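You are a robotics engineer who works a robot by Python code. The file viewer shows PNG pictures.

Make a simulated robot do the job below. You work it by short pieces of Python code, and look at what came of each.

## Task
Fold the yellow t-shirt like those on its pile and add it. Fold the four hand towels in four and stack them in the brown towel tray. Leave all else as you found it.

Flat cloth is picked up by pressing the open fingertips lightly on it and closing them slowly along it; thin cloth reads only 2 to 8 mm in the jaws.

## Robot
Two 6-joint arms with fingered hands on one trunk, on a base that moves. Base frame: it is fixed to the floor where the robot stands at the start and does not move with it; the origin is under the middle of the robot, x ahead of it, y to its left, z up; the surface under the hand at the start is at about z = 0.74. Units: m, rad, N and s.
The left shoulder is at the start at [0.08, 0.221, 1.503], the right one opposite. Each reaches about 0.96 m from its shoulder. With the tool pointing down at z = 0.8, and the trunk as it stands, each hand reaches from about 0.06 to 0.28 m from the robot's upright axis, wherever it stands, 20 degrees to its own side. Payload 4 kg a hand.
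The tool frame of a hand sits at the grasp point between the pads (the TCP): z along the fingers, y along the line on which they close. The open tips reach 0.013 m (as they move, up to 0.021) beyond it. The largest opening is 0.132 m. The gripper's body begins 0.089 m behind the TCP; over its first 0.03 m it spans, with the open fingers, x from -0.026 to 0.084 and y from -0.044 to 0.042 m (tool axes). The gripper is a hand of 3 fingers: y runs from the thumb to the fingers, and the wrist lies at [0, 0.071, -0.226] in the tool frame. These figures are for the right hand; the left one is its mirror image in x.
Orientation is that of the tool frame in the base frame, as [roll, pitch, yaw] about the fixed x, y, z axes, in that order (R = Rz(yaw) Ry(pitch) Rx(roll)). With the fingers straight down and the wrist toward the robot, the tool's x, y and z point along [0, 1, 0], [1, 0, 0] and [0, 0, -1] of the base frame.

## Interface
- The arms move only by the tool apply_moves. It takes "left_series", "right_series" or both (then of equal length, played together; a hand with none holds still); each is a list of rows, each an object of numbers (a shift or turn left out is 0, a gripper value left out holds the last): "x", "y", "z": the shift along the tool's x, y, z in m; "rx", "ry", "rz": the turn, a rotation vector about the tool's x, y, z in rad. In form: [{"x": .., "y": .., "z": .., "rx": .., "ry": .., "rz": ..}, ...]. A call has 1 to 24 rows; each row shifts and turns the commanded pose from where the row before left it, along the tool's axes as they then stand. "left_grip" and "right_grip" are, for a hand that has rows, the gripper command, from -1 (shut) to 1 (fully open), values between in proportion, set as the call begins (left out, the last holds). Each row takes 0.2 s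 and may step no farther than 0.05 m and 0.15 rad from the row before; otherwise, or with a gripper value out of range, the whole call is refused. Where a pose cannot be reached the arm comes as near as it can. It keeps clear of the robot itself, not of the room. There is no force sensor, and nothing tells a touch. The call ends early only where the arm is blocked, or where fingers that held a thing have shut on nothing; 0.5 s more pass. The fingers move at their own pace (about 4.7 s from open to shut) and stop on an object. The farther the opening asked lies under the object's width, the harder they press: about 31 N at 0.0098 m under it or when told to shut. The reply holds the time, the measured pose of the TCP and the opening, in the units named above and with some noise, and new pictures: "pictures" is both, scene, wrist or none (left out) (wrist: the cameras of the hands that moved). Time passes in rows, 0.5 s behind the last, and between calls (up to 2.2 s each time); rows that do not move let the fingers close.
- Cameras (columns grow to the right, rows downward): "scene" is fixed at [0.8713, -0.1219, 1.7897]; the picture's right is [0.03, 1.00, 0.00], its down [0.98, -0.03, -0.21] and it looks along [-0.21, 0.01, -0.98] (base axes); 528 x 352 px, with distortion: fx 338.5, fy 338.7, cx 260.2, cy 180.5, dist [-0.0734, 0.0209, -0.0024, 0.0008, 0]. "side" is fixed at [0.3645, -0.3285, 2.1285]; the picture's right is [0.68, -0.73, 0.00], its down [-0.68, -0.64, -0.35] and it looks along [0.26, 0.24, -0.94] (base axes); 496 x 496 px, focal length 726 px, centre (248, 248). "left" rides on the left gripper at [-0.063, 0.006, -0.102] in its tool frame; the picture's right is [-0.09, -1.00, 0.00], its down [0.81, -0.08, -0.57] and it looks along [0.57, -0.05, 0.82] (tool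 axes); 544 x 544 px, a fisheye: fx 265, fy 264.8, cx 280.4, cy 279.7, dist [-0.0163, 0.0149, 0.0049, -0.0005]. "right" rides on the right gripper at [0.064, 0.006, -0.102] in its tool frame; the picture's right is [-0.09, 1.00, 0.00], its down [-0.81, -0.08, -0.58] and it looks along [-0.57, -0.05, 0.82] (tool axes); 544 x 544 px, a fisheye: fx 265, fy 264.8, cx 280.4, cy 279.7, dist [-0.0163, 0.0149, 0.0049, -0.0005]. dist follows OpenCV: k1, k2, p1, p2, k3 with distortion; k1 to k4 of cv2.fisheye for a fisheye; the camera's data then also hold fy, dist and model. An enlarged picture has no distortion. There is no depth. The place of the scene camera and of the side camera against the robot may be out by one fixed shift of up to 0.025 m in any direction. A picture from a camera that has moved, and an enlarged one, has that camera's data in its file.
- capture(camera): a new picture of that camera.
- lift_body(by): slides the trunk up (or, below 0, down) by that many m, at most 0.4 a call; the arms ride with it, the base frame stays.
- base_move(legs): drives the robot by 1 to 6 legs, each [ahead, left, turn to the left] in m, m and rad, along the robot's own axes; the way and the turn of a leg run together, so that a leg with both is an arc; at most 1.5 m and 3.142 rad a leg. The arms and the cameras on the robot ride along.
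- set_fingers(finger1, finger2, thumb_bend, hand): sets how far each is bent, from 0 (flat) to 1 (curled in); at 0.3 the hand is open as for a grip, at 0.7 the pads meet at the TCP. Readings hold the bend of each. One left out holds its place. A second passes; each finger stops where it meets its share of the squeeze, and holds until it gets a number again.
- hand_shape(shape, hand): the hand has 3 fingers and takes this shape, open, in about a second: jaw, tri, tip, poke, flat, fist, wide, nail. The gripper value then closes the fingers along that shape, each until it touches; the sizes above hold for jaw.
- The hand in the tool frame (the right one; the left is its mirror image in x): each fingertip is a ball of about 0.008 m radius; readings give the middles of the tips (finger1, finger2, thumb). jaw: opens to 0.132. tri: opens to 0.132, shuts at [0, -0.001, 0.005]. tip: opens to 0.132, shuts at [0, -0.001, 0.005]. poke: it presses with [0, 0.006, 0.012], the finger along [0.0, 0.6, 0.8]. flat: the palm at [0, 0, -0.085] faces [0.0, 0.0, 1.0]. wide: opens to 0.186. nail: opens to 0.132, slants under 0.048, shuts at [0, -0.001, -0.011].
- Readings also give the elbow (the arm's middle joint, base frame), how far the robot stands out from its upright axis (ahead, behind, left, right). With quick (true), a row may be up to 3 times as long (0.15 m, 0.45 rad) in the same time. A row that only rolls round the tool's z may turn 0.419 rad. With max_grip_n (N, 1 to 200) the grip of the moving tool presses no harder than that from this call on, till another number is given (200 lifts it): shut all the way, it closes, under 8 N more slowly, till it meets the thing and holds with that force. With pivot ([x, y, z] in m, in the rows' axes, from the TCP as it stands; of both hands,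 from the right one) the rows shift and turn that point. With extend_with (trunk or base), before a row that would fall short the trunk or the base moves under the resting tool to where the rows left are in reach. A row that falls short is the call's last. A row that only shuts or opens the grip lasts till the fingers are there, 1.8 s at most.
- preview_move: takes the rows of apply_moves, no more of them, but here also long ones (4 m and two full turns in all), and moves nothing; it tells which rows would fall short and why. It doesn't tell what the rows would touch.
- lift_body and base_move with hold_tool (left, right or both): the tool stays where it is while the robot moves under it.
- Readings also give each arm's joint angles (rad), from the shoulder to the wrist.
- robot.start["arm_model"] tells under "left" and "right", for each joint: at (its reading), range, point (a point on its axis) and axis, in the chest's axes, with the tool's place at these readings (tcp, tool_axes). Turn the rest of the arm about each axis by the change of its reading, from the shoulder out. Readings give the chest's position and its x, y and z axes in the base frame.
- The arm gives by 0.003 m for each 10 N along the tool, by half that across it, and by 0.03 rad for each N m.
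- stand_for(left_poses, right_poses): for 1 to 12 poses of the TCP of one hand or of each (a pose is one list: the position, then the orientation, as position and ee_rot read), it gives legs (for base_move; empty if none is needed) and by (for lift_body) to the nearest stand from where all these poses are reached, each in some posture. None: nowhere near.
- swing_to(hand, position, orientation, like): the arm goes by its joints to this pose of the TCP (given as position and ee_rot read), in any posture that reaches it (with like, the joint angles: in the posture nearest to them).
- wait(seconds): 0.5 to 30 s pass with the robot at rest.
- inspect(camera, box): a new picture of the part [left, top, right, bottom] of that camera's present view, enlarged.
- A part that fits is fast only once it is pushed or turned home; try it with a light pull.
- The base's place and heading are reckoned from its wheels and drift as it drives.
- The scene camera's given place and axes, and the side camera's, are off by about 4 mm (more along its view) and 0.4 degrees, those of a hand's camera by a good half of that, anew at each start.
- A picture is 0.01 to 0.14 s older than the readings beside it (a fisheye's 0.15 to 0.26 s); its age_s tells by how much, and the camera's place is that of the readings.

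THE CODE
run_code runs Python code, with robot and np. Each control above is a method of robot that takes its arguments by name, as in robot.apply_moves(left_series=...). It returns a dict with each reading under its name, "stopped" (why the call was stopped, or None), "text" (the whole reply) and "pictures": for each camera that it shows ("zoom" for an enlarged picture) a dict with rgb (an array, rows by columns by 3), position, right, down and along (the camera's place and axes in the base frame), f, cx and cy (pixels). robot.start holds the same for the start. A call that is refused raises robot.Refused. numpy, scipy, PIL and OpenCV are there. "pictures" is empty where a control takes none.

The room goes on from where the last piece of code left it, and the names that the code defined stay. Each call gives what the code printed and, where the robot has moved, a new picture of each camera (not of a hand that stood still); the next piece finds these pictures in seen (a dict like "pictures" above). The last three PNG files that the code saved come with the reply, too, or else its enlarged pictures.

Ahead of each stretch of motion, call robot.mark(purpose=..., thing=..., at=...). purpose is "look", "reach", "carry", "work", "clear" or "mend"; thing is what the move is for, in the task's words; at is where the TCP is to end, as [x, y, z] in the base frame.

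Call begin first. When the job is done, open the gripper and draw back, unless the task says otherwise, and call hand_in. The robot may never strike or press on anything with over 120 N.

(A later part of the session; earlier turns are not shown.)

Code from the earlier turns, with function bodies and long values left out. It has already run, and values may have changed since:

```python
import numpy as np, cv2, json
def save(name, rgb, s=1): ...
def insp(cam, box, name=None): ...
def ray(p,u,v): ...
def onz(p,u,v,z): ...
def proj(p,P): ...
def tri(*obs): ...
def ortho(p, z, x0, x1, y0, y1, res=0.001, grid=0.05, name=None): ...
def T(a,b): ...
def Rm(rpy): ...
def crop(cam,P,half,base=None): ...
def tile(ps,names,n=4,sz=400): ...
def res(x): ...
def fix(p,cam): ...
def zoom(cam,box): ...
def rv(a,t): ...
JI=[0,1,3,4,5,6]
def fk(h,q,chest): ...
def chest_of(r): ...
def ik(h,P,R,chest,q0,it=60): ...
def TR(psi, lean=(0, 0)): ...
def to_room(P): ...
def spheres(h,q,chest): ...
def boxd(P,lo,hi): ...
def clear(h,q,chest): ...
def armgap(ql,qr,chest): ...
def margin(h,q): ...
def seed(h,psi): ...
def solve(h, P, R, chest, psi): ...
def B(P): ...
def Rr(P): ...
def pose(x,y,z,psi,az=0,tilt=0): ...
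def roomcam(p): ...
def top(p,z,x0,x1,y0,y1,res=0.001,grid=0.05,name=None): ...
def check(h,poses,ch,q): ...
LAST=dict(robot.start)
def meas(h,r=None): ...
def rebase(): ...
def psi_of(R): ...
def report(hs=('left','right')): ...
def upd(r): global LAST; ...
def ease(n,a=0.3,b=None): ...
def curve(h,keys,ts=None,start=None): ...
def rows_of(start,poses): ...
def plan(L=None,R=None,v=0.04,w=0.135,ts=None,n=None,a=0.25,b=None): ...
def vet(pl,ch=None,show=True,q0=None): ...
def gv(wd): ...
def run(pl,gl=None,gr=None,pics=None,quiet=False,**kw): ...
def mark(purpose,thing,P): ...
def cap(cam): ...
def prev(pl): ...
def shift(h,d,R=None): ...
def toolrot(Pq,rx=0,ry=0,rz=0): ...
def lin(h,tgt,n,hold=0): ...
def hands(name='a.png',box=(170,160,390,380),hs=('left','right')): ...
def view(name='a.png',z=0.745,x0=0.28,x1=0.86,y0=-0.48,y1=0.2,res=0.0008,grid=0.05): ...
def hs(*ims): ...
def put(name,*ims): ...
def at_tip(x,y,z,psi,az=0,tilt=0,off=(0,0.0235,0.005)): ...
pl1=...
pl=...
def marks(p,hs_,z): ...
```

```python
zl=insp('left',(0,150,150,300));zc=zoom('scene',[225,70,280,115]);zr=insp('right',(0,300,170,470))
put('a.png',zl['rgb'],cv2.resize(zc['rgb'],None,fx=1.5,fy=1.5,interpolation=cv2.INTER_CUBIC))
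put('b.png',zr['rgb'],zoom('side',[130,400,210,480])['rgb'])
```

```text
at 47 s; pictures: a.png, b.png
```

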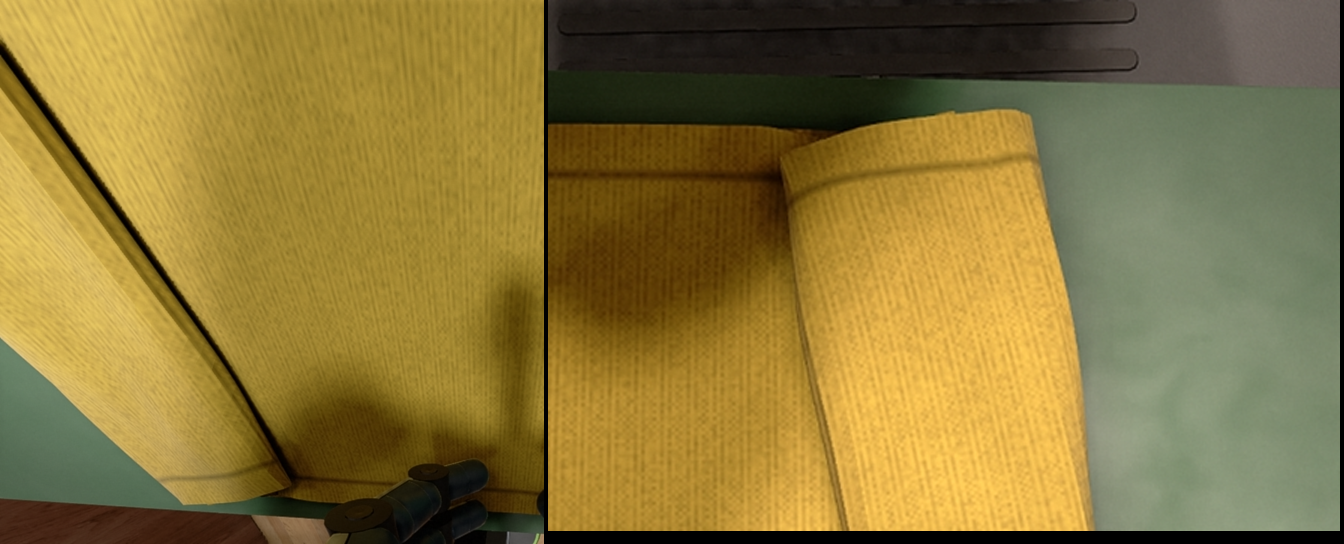

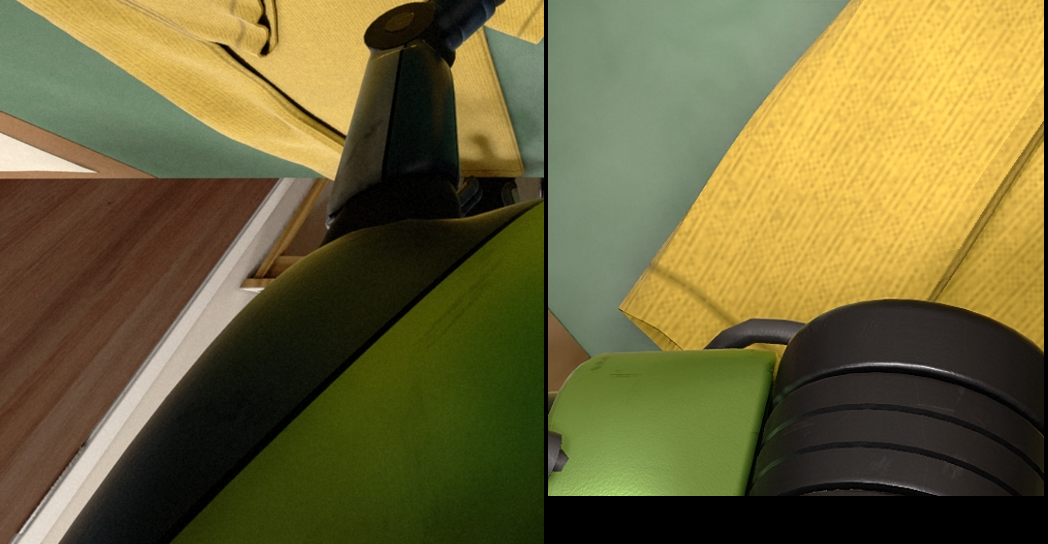

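```python
mark('reach','yellow t-shirt',pose(0.35,-0.295,0.754,90))
pl=plan(L=[toolrot(pose(0.3505,-0.2945,0.7545,90),rx=-0.02)],R=[toolrot(pose(0.662,-0.369,0.755,-85),rx=-0.02)],v=0.008,a=0.2,b=0.5)
run(pl,pics='wrist')
mark('work','yellow t-shirt',shift('left',[0,0.009,0]))
pl={'left':lin('left',shift('left',[0,0.009,0]),2,4),'right':lin('right',shift('right',[0,0.009,0]),2,4)}
run(pl,gl=0,gr=0);hands('b.png');view()
```

```text
left [ 0.3532 -0.296   0.7554] psi 90 err mm [ 2.7 -1.5  0.9] rot [-0.004 -0.002  0.002] w 0.0243 [0.63, 0.63, 0.63] tipz [0.7512 0.7504 0.7507]
right [ 0.662  -0.3693  0.7559] psi -85 err mm [-0.  -0.3  0.9] rot [0.002 0.002 0.001] w 0.0241 [0.63, 0.63, 0.63] tipz [0.7513 0.7519 0.752 ]
t 48.1 chest [0.0021, -0.1803, 1.3134] stopped None
left [ 0.3533 -0.2869  0.7568] psi 90 err mm [ 2.8 -1.4  2.3] rot [-0.006 -0.002  0.002] w 0.0 [0.7, 0.71, 0.7] tipz [0.7513 0.7493 0.7513]
right [ 0.6626 -0.3607  0.7563] psi -85 err mm [ 0.6 -0.7  1.3] rot [ 0.     0.002 -0.   ] w 0.0 [0.72, 0.71, 0.7] tipz [0.7519 0.7506 0.7524]
t 50.0 chest [0.0018, -0.18, 1.3134] stopped None
at 50 s; pictures: scene, right, left, side, b.png, a.png
```

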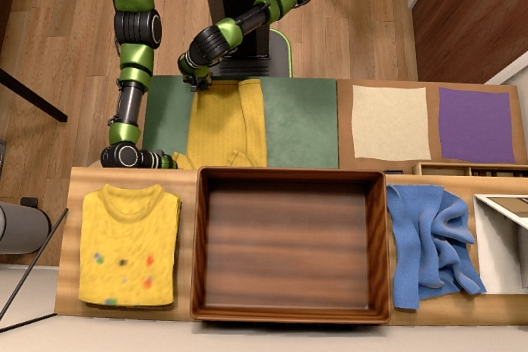

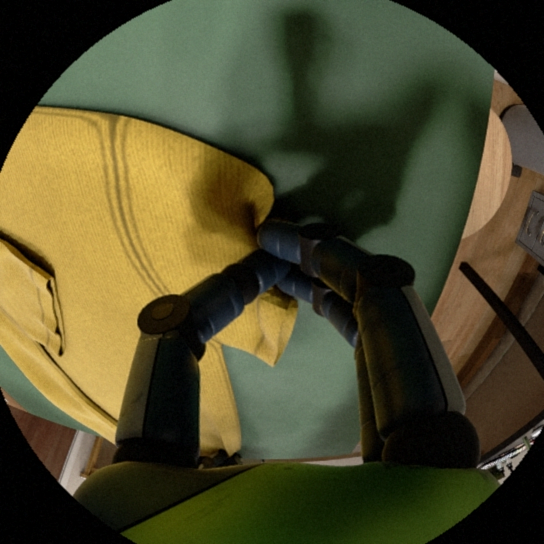

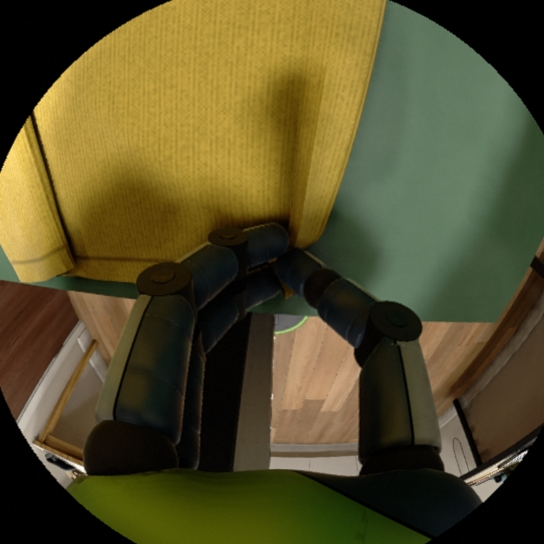

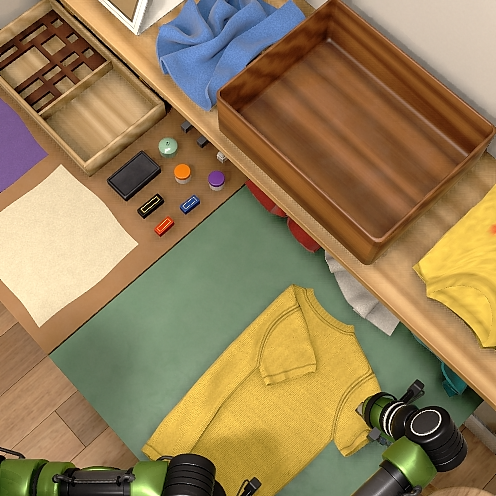

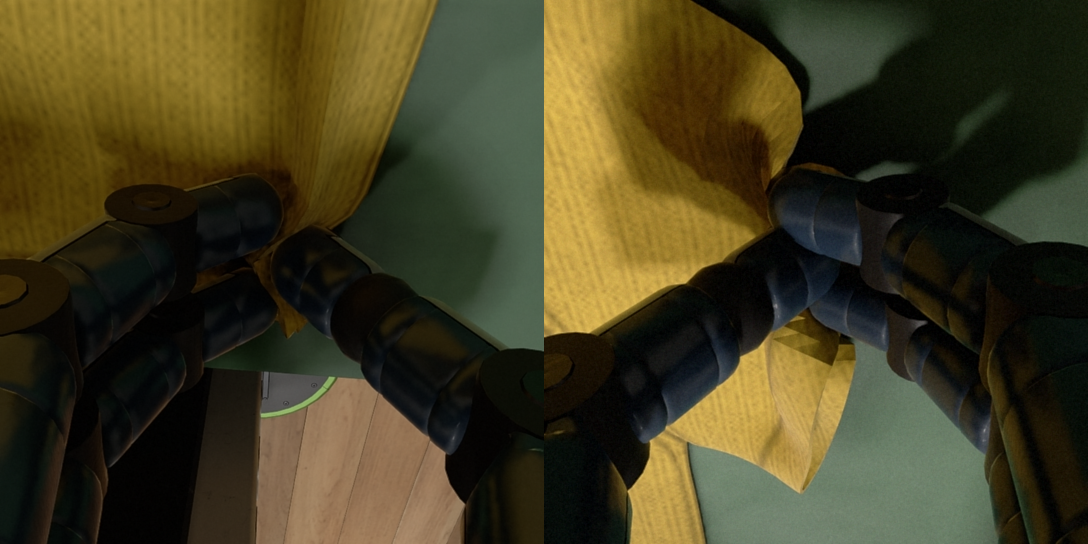

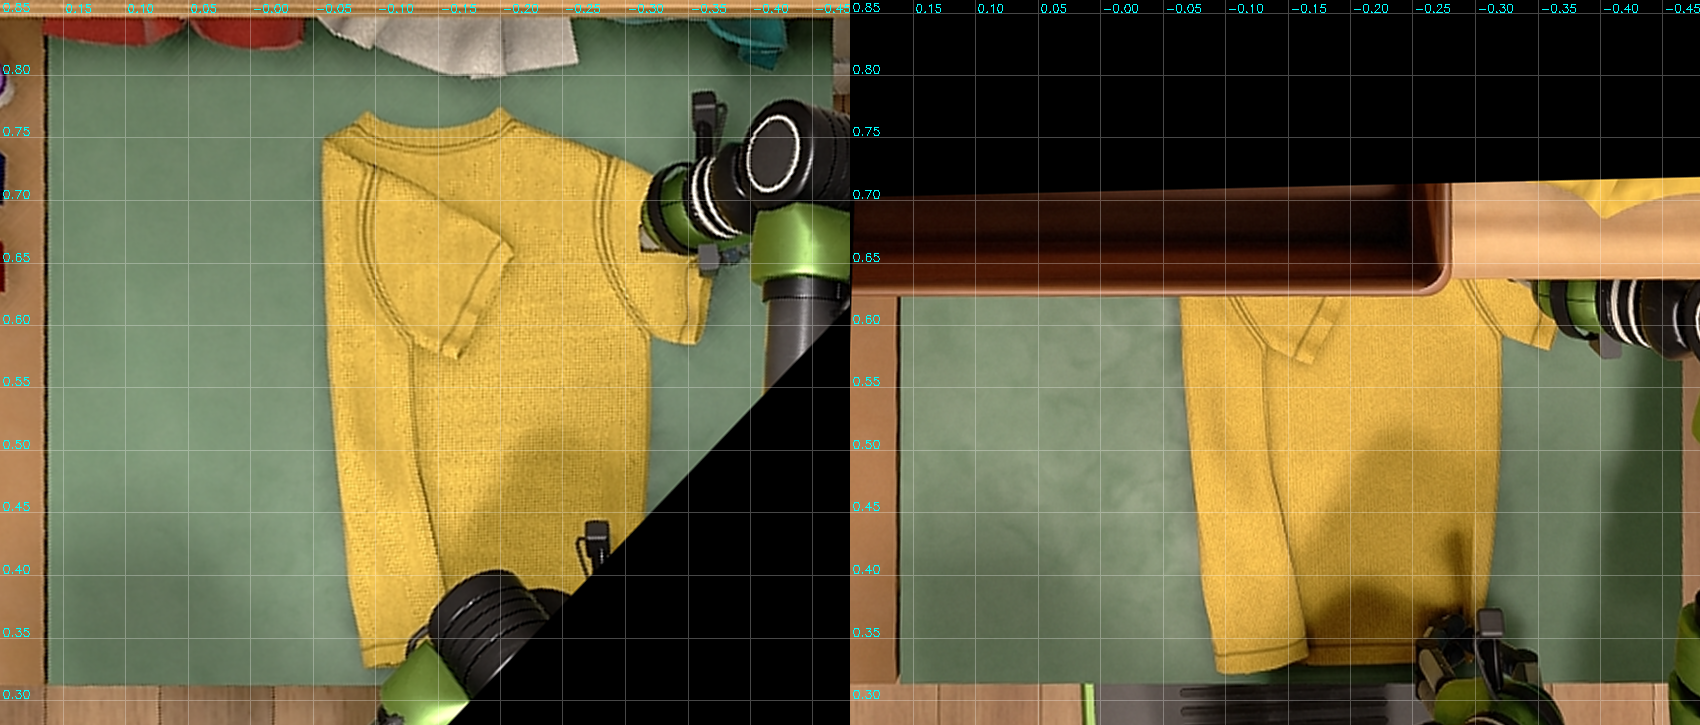

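```python
pl=plan(R=[pose(0.662,-0.325,0.803,-86,0,3),pose(0.665,-0.245,0.858,-90,0,10),pose(0.665,-0.19,0.83,-92,-30,12),pose(0.664,-0.155,0.79,-92,-50,12)],
        L=[pose(0.35,-0.273,0.773,90),pose(0.348,-0.243,0.797,90,-90,8),pose(0.347,-0.217,0.79,90,-90,16),pose(0.347,-0.20,0.775,90,-90,22)],v=0.022,ts=[1,2.5,3.5,4.4],b=0.25)
vet(pl)
mark('work','yellow t-shirt',pose(0.664,-0.14,0.772,-92))
run(pl);view()
```

```text
left N 20 maxerr 0.000@17 margin 0.54@12 clear 0.047 table @0 q [-0.39 -0.25  1.98  1.02 -1.35  1.88]
right N 20 maxerr 0.000@2 margin 0.29@5 clear 0.039 shelf @6 q [-0.32  0.55  1.15  0.46 -1.38  1.91]
armgap 0.050@8
left [ 0.3488 -0.1998  0.7745] psi 90 err mm [ 1.8  0.2 -0.5] rot [0.    0.003 0.003] w 0.0 [0.71, 0.71, 0.7] tipz [0.7681 0.7675 0.7731]
right [ 0.6637 -0.1548  0.7892] psi -92 err mm [-0.3  0.2 -0.8] rot [0.    0.002 0.005] w 0.0 [0.74, 0.71, 0.72] tipz [0.7875 0.7835 0.7862]
t 54.8 chest [0.0027, -0.1793, 1.3133] stopped None
at 55 s; pictures: scene, right, left, side, a.png
```

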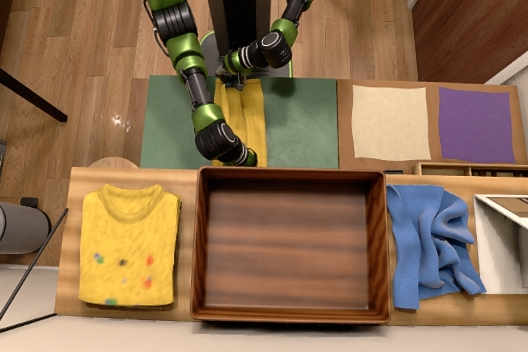

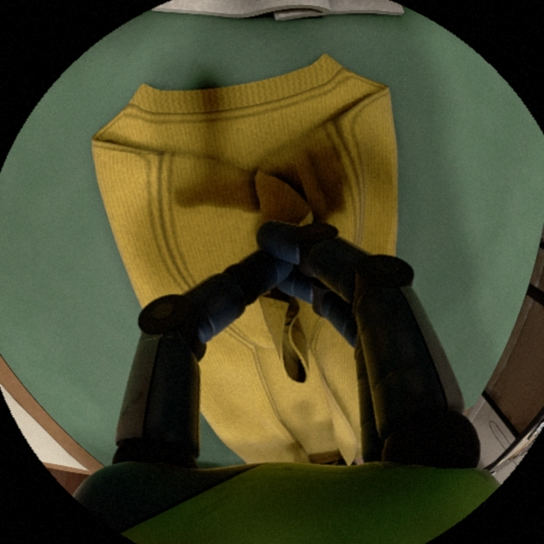

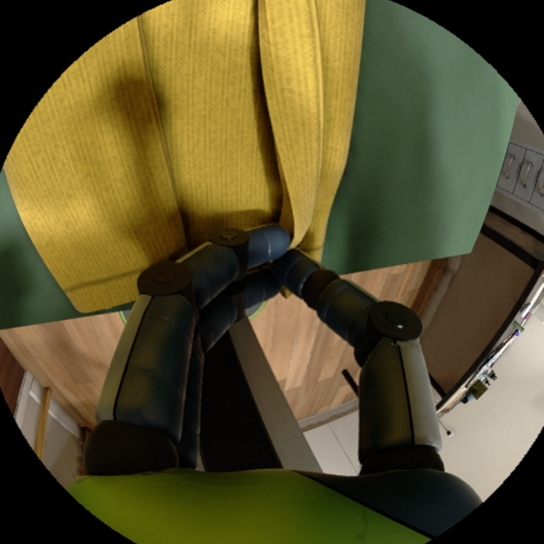

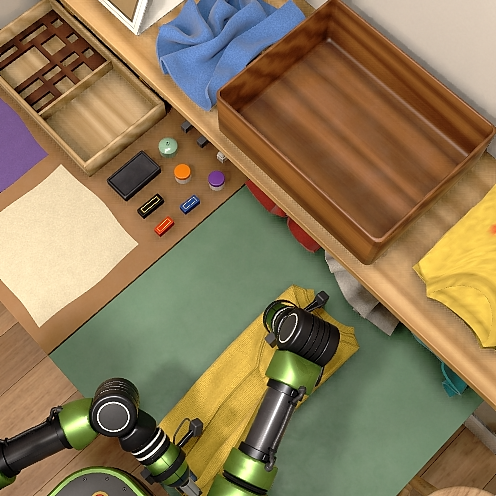

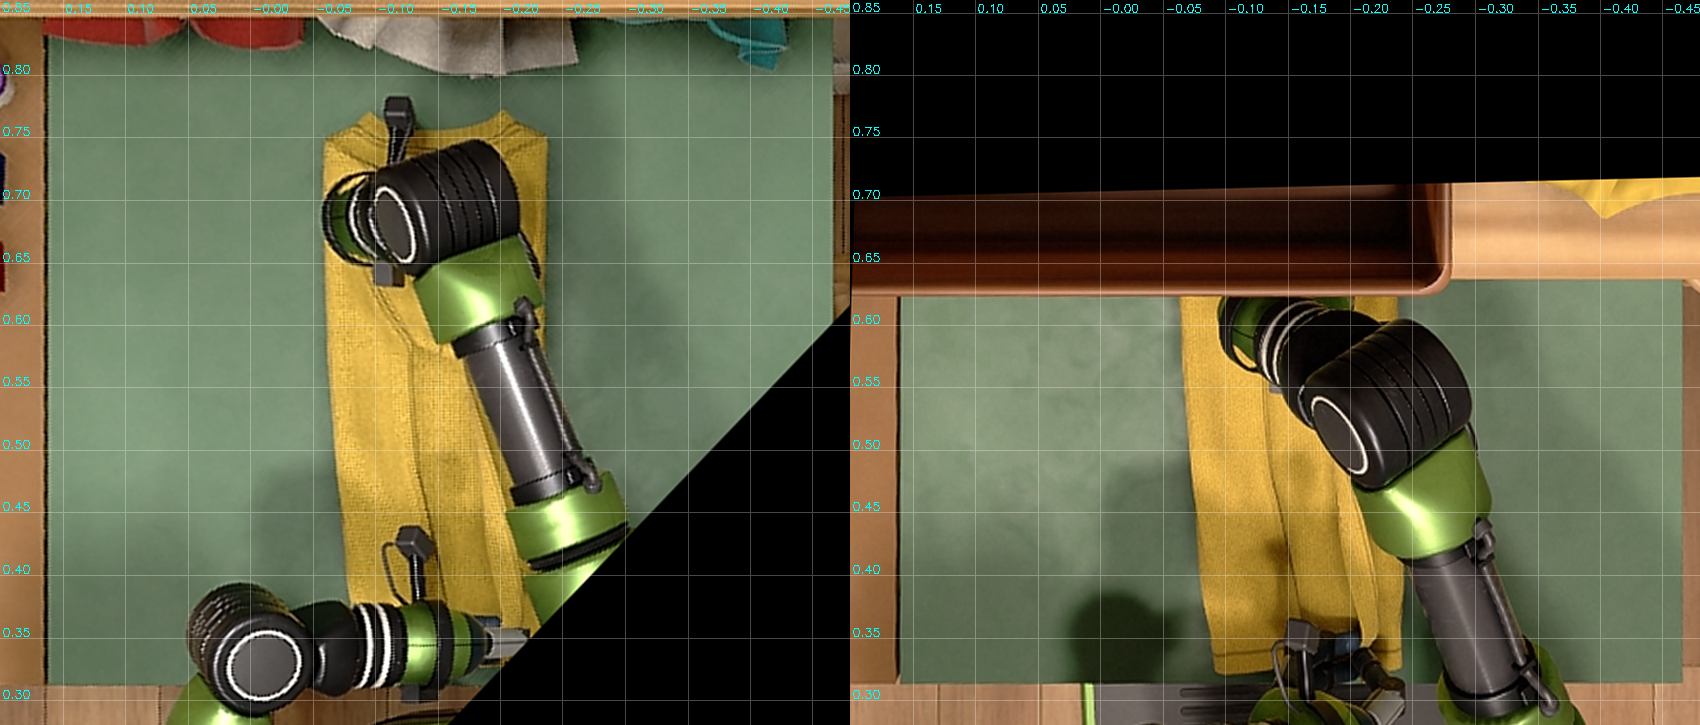

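```python
pl=plan(R=[pose(0.664,-0.147,0.776,-92,-55,12)],L=[pose(0.347,-0.197,0.767,90,-90,26)],v=0.01)
run(pl,quiet=True)
mark('clear','yellow t-shirt',pose(0.664,-0.12,0.79,-92))
pl=plan(L=[shift('left',[0,0.006,0.002]),shift('left',[0,0.025,0.014])],R=[shift('right',[0,0.006,0.002]),shift('right',[0,0.022,0.014])],n=5,ts=[1,2],a=0.3,b=0.01)
run(pl,gl=0.028,gr=0.028)
hands('b.png',box=(130,100,430,420));view()
```

```text
left [ 0.3489 -0.1725  0.7792] psi 90 err mm [ 1.9 -0.5 -1.8] rot [-0.004 -0.     0.002] w 0.0288 [0.61, 0.61, 0.61] tipz [0.7649 0.7646 0.7854]
right [ 0.6633 -0.1246  0.7881] psi -93 err mm [-0.7  0.4 -1.9] rot [-0.005  0.004 -0.001] w 0.0277 [0.62, 0.61, 0.62] tipz [0.7883 0.7845 0.7803]
t 58.8 chest [0.0026, -0.179, 1.3133] stopped None
at 60 s; pictures: scene, right, left, side, b.png, a.png
```

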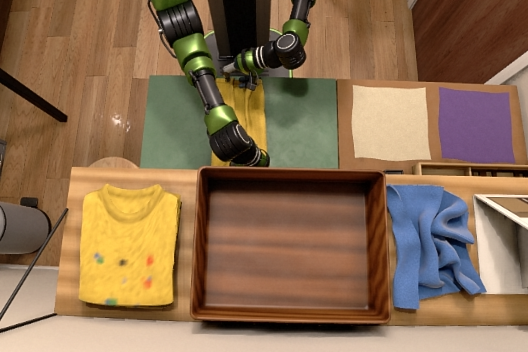

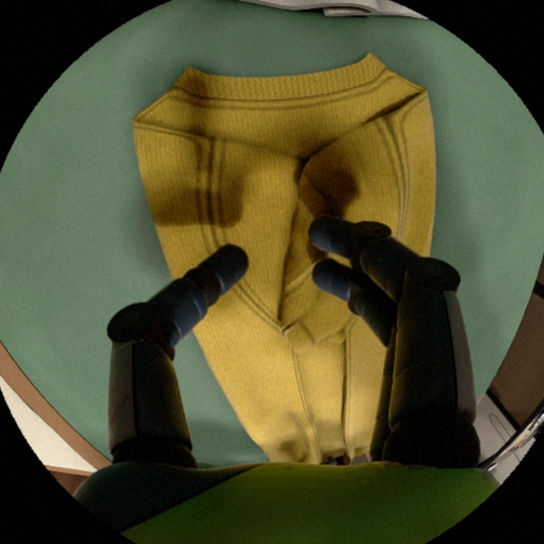

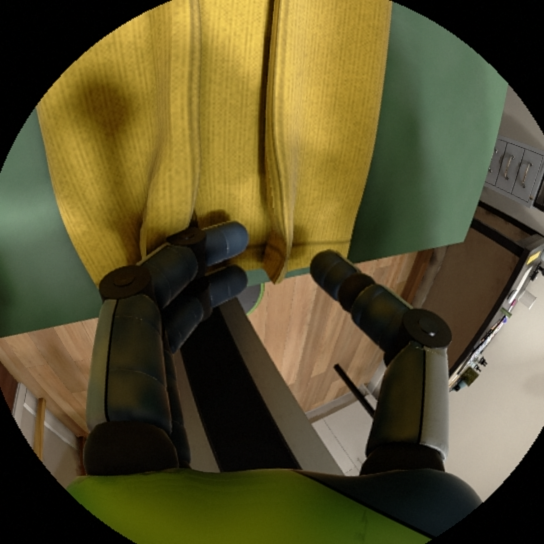

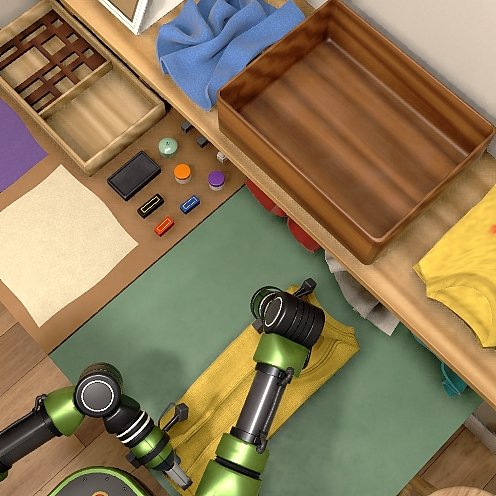

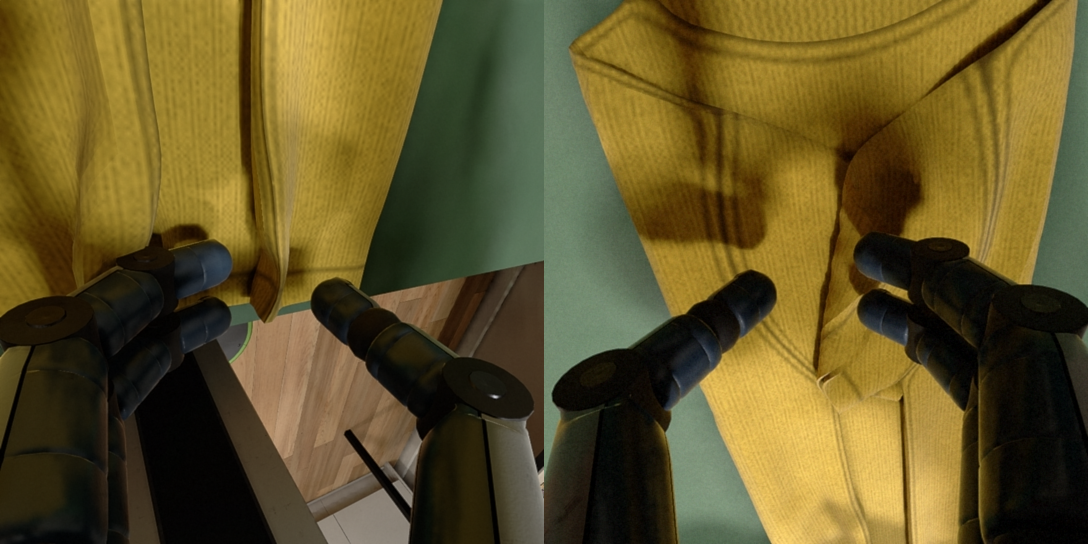

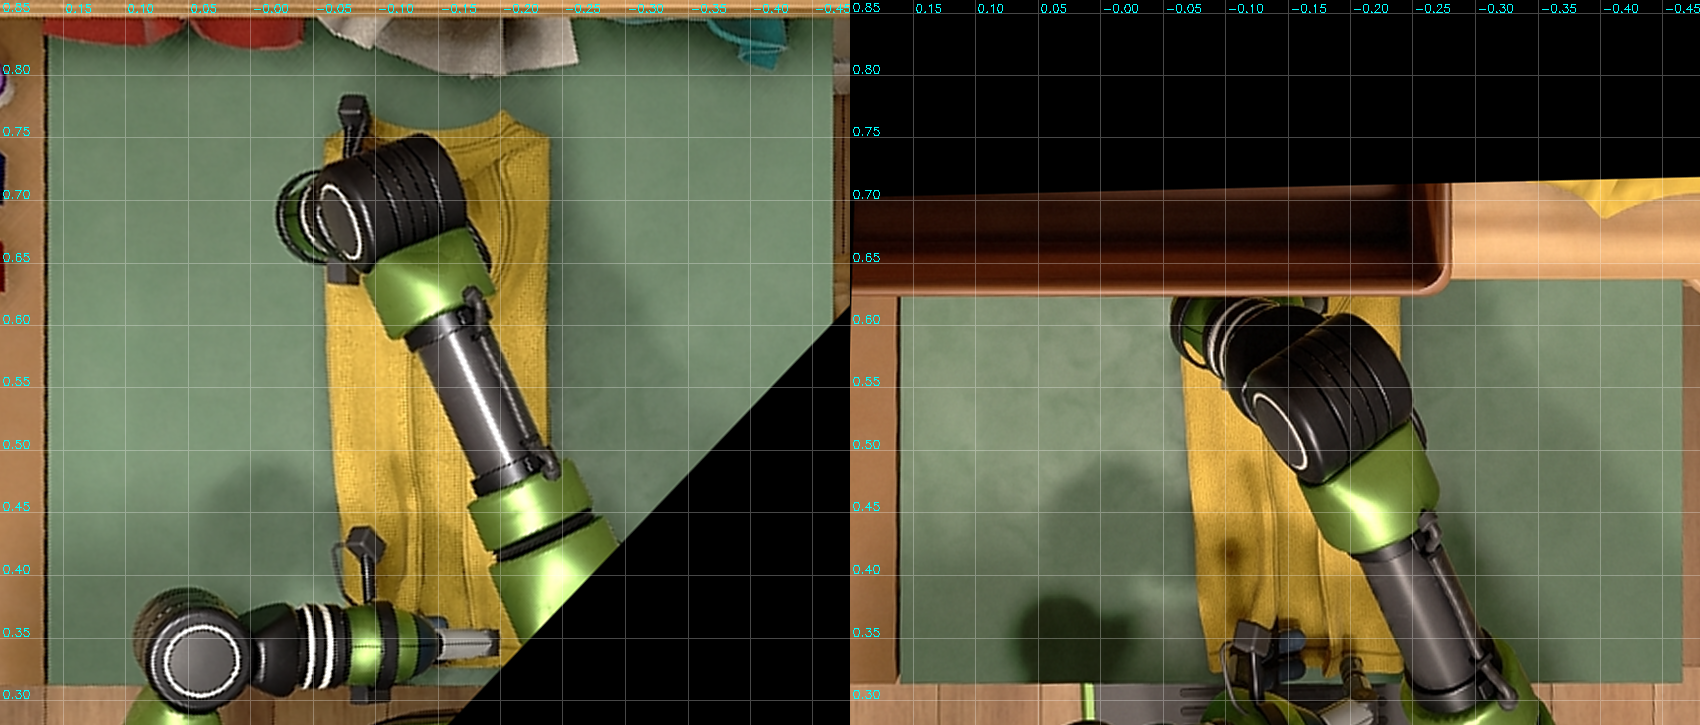

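```python
mark('work','yellow t-shirt',at_tip(0.648,-0.08,0.79,-90,80,8))
pl=plan(R=[at_tip(0.657,-0.178,0.787,-90,60,4),at_tip(0.652,-0.19,0.768,-90,80,8),at_tip(0.652,-0.165,0.7645,-90,80,8),at_tip(0.652,-0.10,0.763,-90,80,8),at_tip(0.65,-0.085,0.79,-90,60,6)],
        L=[at_tip(0.35,-0.142,0.779,90,-90,22),at_tip(0.352,-0.128,0.7615,90,-90,18),at_tip(0.352,-0.112,0.7595,90,-90,18),at_tip(0.352,-0.075,0.7595,90,-90,18),at_tip(0.352,-0.062,0.785,90,-90,16)],ts=[1,2,2.8,4.6,5.5],v=0.03)
vet(pl)
run(pl);view()
```

```text
left N 10 maxerr 0.000@0 margin 0.29@9 clear 0.052 table @5 q [-0.05 -0.27  2.1   0.99 -1.72  1.79]
right N 10 maxerr 0.000@9 margin 0.57@2 clear 0.058 shelf @2 q [-0.37  0.62  1.02  0.72 -1.29  1.89]
armgap 0.091@0
left [ 0.3533 -0.0834  0.7943] psi 90 err mm [ 1.3 -0.2 -2. ] rot [-0.001  0.002  0.004] w 0.0288 [0.61, 0.61, 0.61] tipz [0.7833 0.7831 0.7964]
right [ 0.6491 -0.0614  0.7958] psi -90 err mm [-0.6  0.6 -1.3] rot [0.002 0.007 0.001] w 0.0276 [0.62, 0.61, 0.62] tipz [0.7892 0.7872 0.794 ]
t 64.0 chest [0.0026, -0.179, 1.3133] stopped None
at 64 s; pictures: scene, right, left, side, a.png
```

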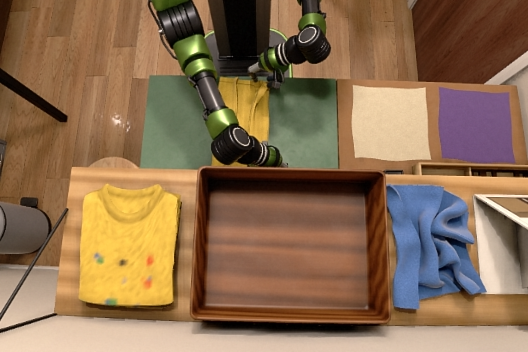

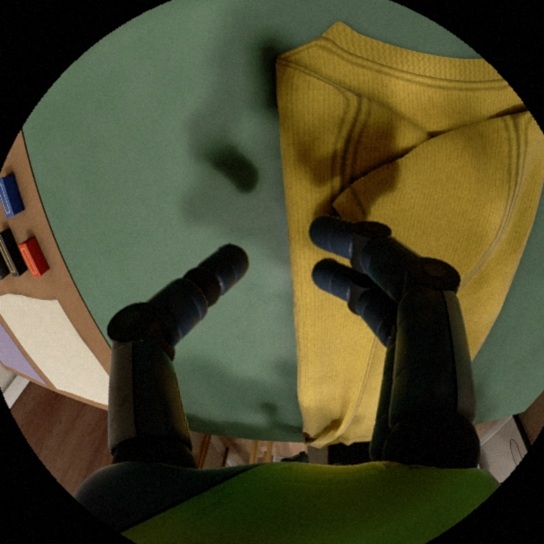

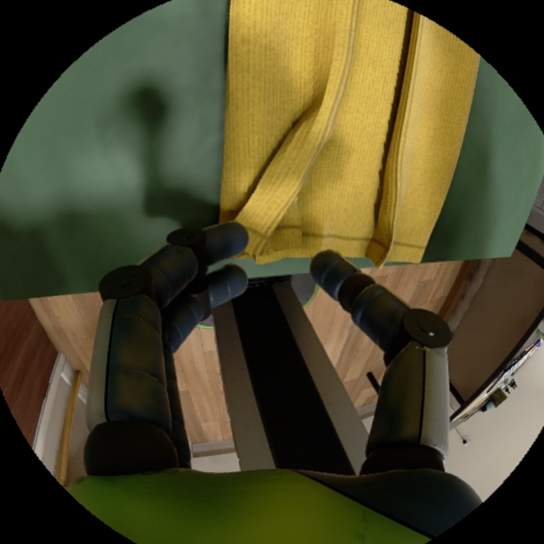

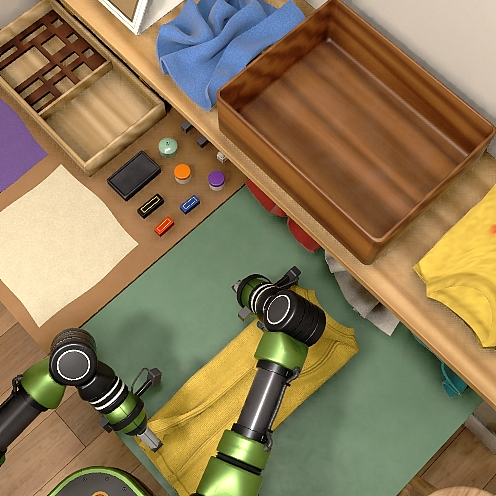

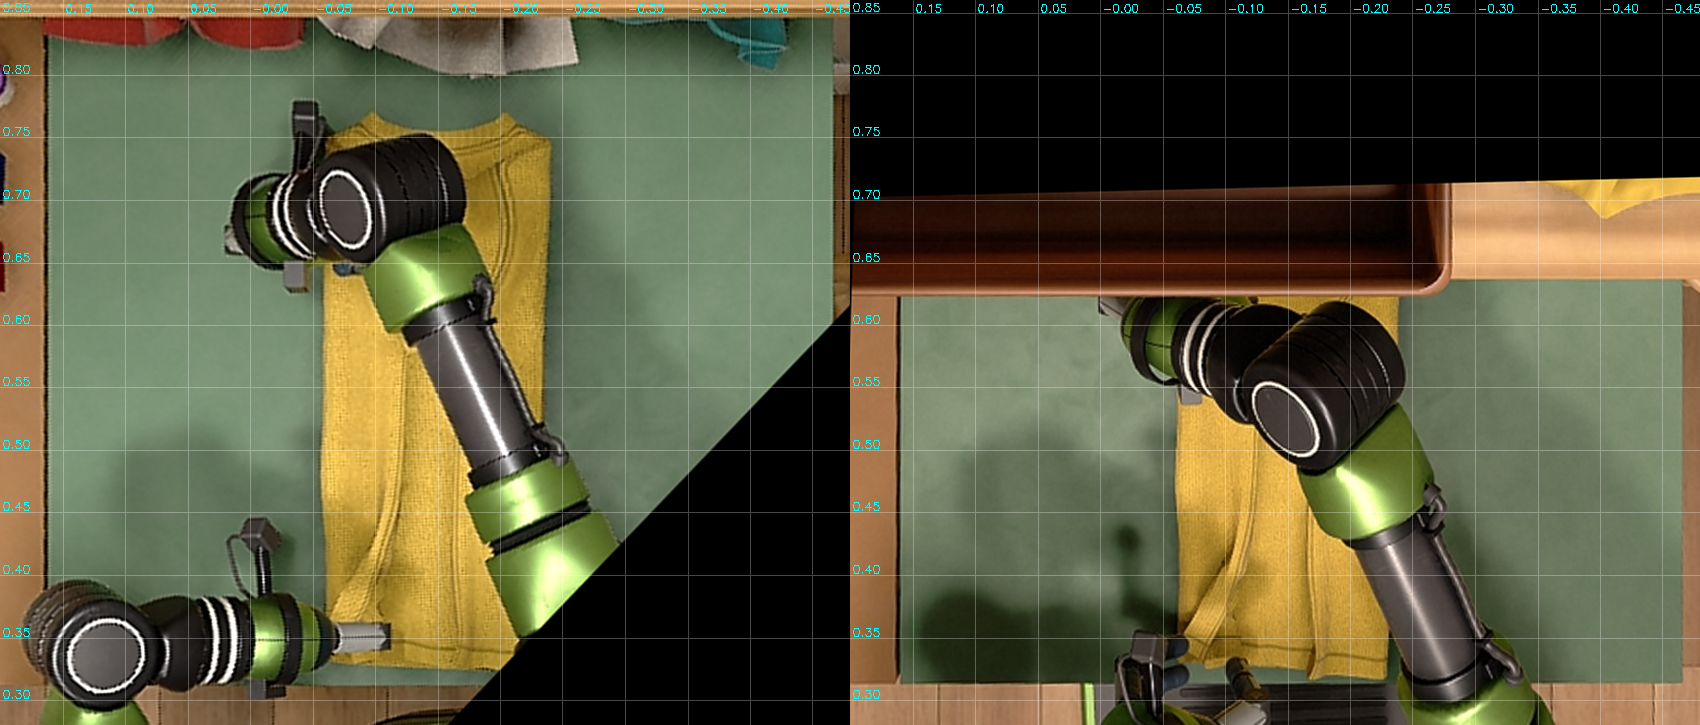

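```python
put('a.png',top(cap('right'),0.747,0.6,0.8,-0.26,-0.04,res=0.0004,grid=0.02),top(zoom('side',[270,270,380,380]),0.747,0.6,0.8,-0.26,-0.04,res=0.0004,grid=0.02))
ch=chest_of(LAST)
def both(x,z,psi,tilt,dy=0.063,yc=-0.149,az=0,ch=ch,show=True):
    pl_=pose(x,yc+dy,z,psi,-az,tilt);pr_=pose(x,yc-dy,z,-psi,az,tilt)
    ql,el=solve('left',*pl_,ch,psi);qr,er=solve('right',*pr_,ch,-psi)
    print((x,z,psi,tilt),'e %.3f %.3f m %.2f %.2f'%(el,er,margin('left',ql),margin('right',qr)),'%.3f %s'%clear('left',ql,ch),'gap %.3f'%armgap(ql,qr,ch),np.round(ql[JI],2))
for psi in(170,160,150,135):
    both(0.73,0.756,psi,0);both(0.55,0.93,psi,0);both(0.55,0.93,psi,20);both(0.36,0.775,psi,0);both(0.36,0.775,psi,20);both(0.36,0.775,psi,40)
```

```text
(0.73, 0.756, 170, 0) e 0.056 0.094 m 0.00 0.00 0.049 table gap 0.015 [-0.25  0.65  0.86 -0.03 -0.82  3.  ]
(0.55, 0.93, 170, 0) e 0.071 0.102 m 0.00 0.00 0.138 shelf gap 0.014 [-0.34  0.28  2.   -0.07 -1.58  3.  ]
(0.55, 0.93, 170, 20) e 0.080 0.119 m 0.00 0.00 0.174 shelf gap 0.014 [-0.4   0.06  2.17 -0.2  -1.2   3.  ]
(0.36, 0.775, 170, 0) e 0.153 0.214 m 0.00 0.00 0.078 table gap 0.006 [-0.56 -0.33  2.19 -0.23 -1.2   3.  ]
(0.36, 0.775, 170, 20) e 0.270 0.322 m 0.00 0.00 0.102 table gap -0.023 [-0.8  -0.47  2.22 -0.67 -0.92  3.  ]
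(0.36, 0.775, 170, 40) e 0.444 0.446 m 0.00 0.00 0.135 table gap -0.090 [-1.21 -0.45  2.09 -1.32 -1.07  3.  ]
(0.73, 0.756, 160, 0) e 0.000 0.012 m 0.09 0.00 0.047 table gap 0.040 [-0.23  0.65  0.86  0.14 -0.83  2.91]
(0.55, 0.93, 160, 0) e 0.022 0.054 m 0.00 0.00 0.140 shelf gap 0.040 [-0.31  0.27  2.    0.06 -1.58  3.  ]
(0.55, 0.93, 160, 20) e 0.015 0.057 m 0.00 0.00 0.177 shelf gap 0.040 [-0.36  0.05  2.17 -0.05 -1.2   3.  ]
(0.36, 0.775, 160, 0) e 0.081 0.151 m 0.00 0.00 0.069 table gap 0.038 [-0.51 -0.35  2.19 -0.08 -1.15  3.  ]
(0.36, 0.775, 160, 20) e 0.187 0.265 m 0.00 0.00 0.081 table gap 0.021 [-0.71 -0.52  2.22 -0.5  -0.77  3.  ]
(0.36, 0.775, 160, 40) e 0.407 0.411 m 0.00 0.00 0.126 table gap -0.077 [-1.18 -0.52  2.11 -1.3  -0.93  3.  ]
(0.73, 0.756, 150, 0) e 0.000 0.000 m 0.34 0.22 0.047 table gap 0.042 [-0.21  0.67  0.83  0.3  -0.86  2.66]
(0.55, 0.93, 150, 0) e 0.000 0.005 m 0.08 0.00 0.135 shelf gap 0.042 [-0.28  0.28  2.    0.19 -1.6   2.92]
(0.55, 0.93, 150, 20) e 0.000 0.000 m 0.16 0.02 0.171 shelf gap 0.042 [-0.33  0.06  2.17  0.1  -1.22  2.85]
(0.36, 0.775, 150, 0) e 0.006 0.080 m 0.00 0.00 0.066 table gap 0.046 [-0.46 -0.36  2.19  0.08 -1.14  3.  ]
(0.36, 0.775, 150, 20) e 0.075 0.189 m 0.00 0.00 0.062 table gap 0.040 [-0.63 -0.55  2.21 -0.26 -0.68  3.  ]
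(0.36, 0.775, 150, 40) e 0.358 0.368 m 0.00 0.00 0.117 table gap -0.048 [-1.11 -0.58  2.13 -1.24 -0.75  3.  ]
(0.73, 0.756, 135, 0) e 0.000 0.000 m 0.70 0.58 0.047 table gap 0.042 [-0.19  0.71  0.76  0.5  -0.94  2.3 ]
(0.55, 0.93, 135, 0) e 0.000 0.000 m 0.31 0.21 0.121 shelf gap 0.042 [-0.24  0.29  1.97  0.37 -1.65  2.7 ]
(0.55, 0.93, 135, 20) e 0.000 0.000 m 0.41 0.32 0.156 shelf gap 0.042 [-0.28  0.08  2.16  0.3  -1.31  2.56]
(0.36, 0.775, 135, 0) e 0.000 0.000 m 0.32 0.10 0.066 table gap 0.042 [-0.39 -0.35  2.18  0.3  -1.2   2.68]
(0.36, 0.775, 135, 20) e 0.000 0.035 m 0.32 0.00 0.056 table gap 0.044 [-0.53 -0.55  2.22  0.13 -0.71  2.68]
(0.36, 0.775, 135, 40) e 0.164 0.276 m 0.00 0.00 0.073 table gap 0.019 [-0.79 -0.67  2.14 -0.83 -0.31  3.  ]
at 64 s; pictures: a.png
```

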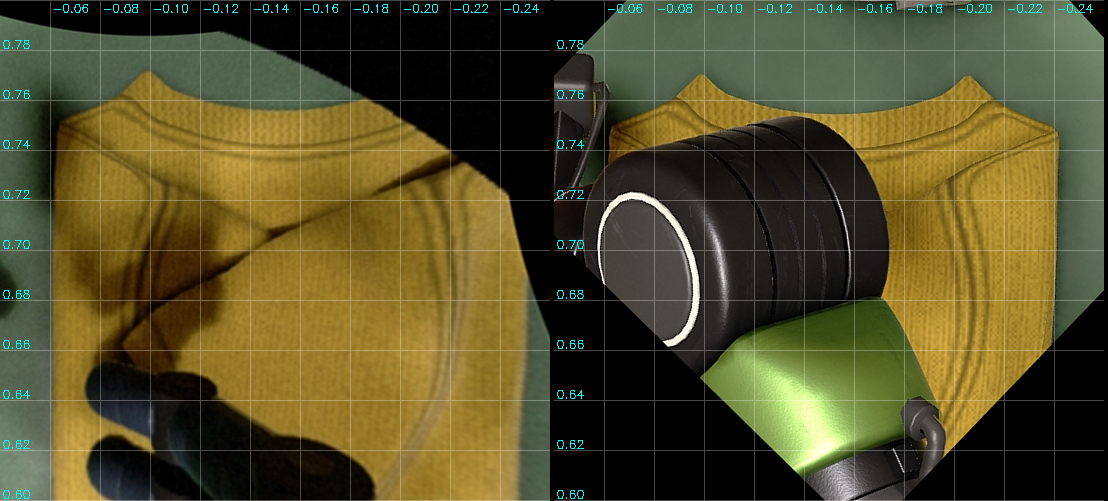

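```python
pl=plan(L=[pose(0.45,-0.03,0.81,100,-90,8),pose(0.66,-0.06,0.80,108),pose(0.725,-0.083,0.777,108)],
        R=[pose(0.66,-0.17,0.80,-100),pose(0.70,-0.225,0.795,-108),pose(0.727,-0.22,0.777,-108)],ts=[1,2,2.7],v=0.042,b=0.35)
vet(pl);prev(pl)
mark('reach','yellow t-shirt',pose(0.733,-0.085,0.756,108))
run(pl,gl=0.024,gr=0.024)
def tipdraw(im,h,x1,y1,res,dz=None,P=None):
    Pq,R=P or meas(h)
    for t in LAST[h+'_fingertips']:
        T_=Rr(Pq+R@np.array(t));cv2.circle(im,(int((y1-T_[1])/res),int((x1-T_[0])/res)),int(0.008/res),(255,0,255),1)
    return im
def wtop(h,z,cx,cy,half=0.08,res=0.0003,P=None,box=None):
    p=insp(h,box) if box else cap(h)
    im=top(p,z,cx-half,cx+half,cy-half,cy+half,res,0.02)
    return tipdraw(im,h,cx+half,cy+half,res,P=P)
put('a.png',wtop('left',0.747,0.73,-0.09),wtop('right',0.747,0.73,-0.21))
```

```text
left N 24 maxerr 0.000@21 margin 0.23@6 clear 0.028 shelf @19 q [-0.15  0.8   0.66  0.68 -1.22  1.82]
right N 24 maxerr 0.000@4 margin 0.60@9 clear 0.026 shelf @17 q [-0.13  0.73  0.79  0.65 -1.22  1.92]
armgap 0.053@23
every row is in reach
left fingertips at the last pose, as now bent (base frame): [[0.727, -0.094, 0.771], [0.704, -0.1, 0.771], [0.727, -0.14, 0.772]]
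right fingertips at the last pose, as now bent (base frame): [[0.718, -0.281, 0.771], [0.696, -0.272, 0.77], [0.723, -0.235, 0.772]]
left [ 0.7268 -0.0819  0.7761] psi 108 err mm [ 1.8  1.1 -0.9] rot [-0.     0.002  0.001] w 0.0227 [0.62, 0.62, 0.63] tipz [0.7705 0.7693 0.7709]
right [ 0.7268 -0.2202  0.7757] psi -108 err mm [-0.2 -0.2 -1.3] rot [-0.     0.    -0.002] w 0.0251 [0.62, 0.63, 0.62] tipz [0.7707 0.7706 0.7716]
t 69.9 chest [0.0048, -0.1798, 1.3133] stopped None
at 70 s; pictures: scene, right, left, side, a.png
```

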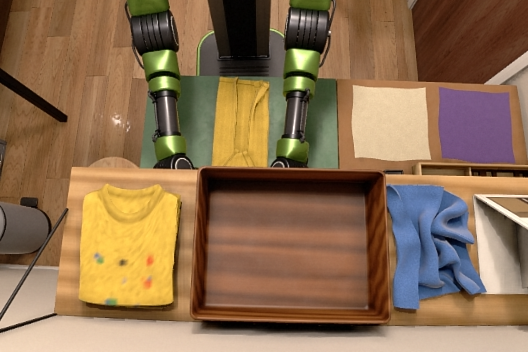

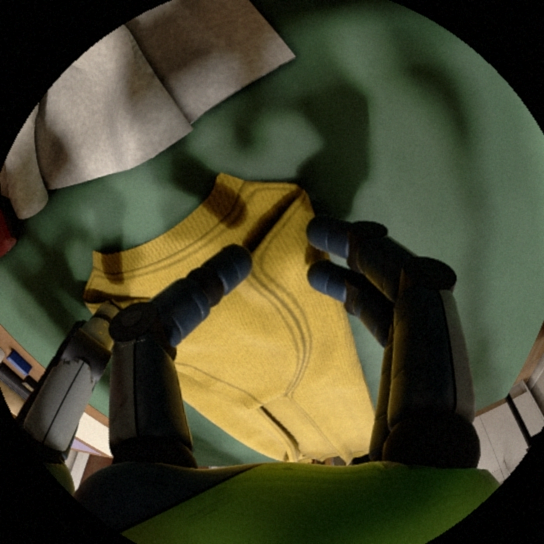

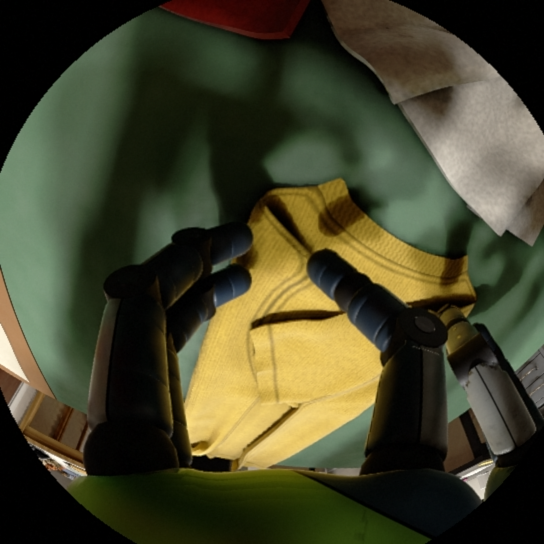

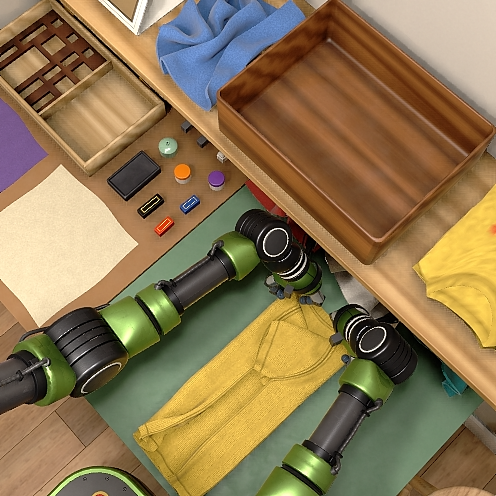

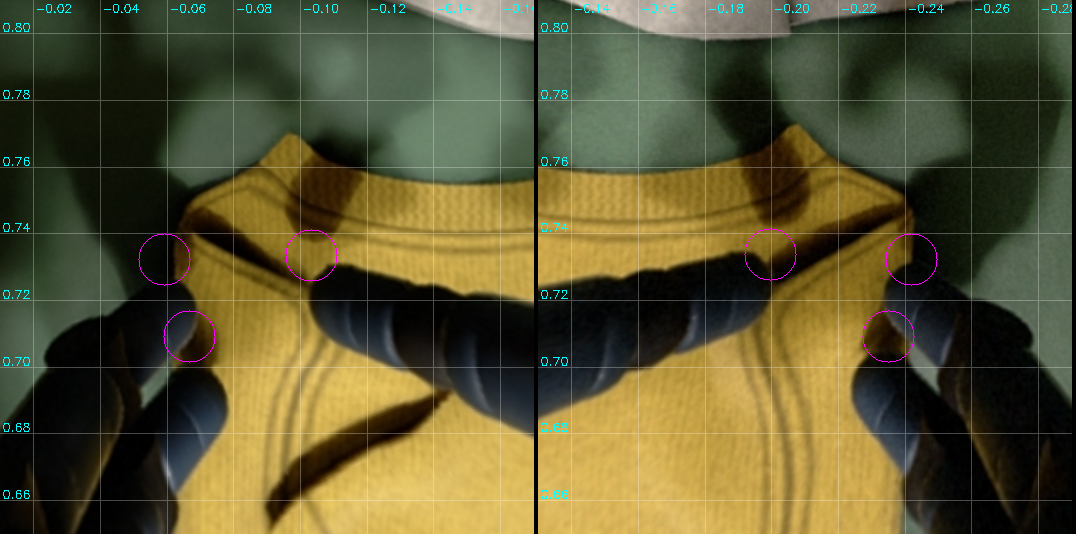

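```python
pl=plan(L=[toolrot(pose(0.7305,-0.088,0.7555,108),rx=-0.02)],R=[toolrot(pose(0.7335,-0.217,0.7555,-108),rx=-0.02)],v=0.009,a=0.2,b=0.5)
run(pl,pics='wrist')
mark('work','yellow t-shirt',shift('left',[0,-0.009,0]))
pl={'left':lin('left',shift('left',[0.003,-0.009,0]),2,4),'right':lin('right',shift('right',[0.003,0.009,0]),2,4)}
run(pl,gl=0,gr=0);hands('b.png')
```

```text
left [ 0.7329 -0.087   0.7566] psi 108 err mm [2.4 1.  1.1] rot [ 0.    -0.002 -0.001] w 0.0254 [0.62, 0.63, 0.62] tipz [0.7514 0.752  0.7523]
right [ 0.7338 -0.2177  0.7564] psi -108 err mm [ 0.3 -0.7  0.9] rot [-0.004  0.006 -0.002] w 0.0254 [0.63, 0.63, 0.62] tipz [0.7516 0.7519 0.752 ]
t 71.4 chest [0.0033, -0.1798, 1.3135] stopped None
left [ 0.737  -0.0954  0.7572] psi 108 err mm [3.5 1.6 1.7] rot [ 0.    -0.002 -0.001] w 0.0 [0.71, 0.71, 0.7] tipz [0.7507 0.7521 0.7525]
right [ 0.7377 -0.2086  0.757 ] psi -108 err mm [ 1.2 -0.6  1.5] rot [-0.004  0.003 -0.003] w 0.0 [0.71, 0.7, 0.7] tipz [0.752  0.752  0.7527]
t 73.3 chest [0.0032, -0.1796, 1.3133] stopped None
at 74 s; pictures: scene, right, left, side, b.png
```

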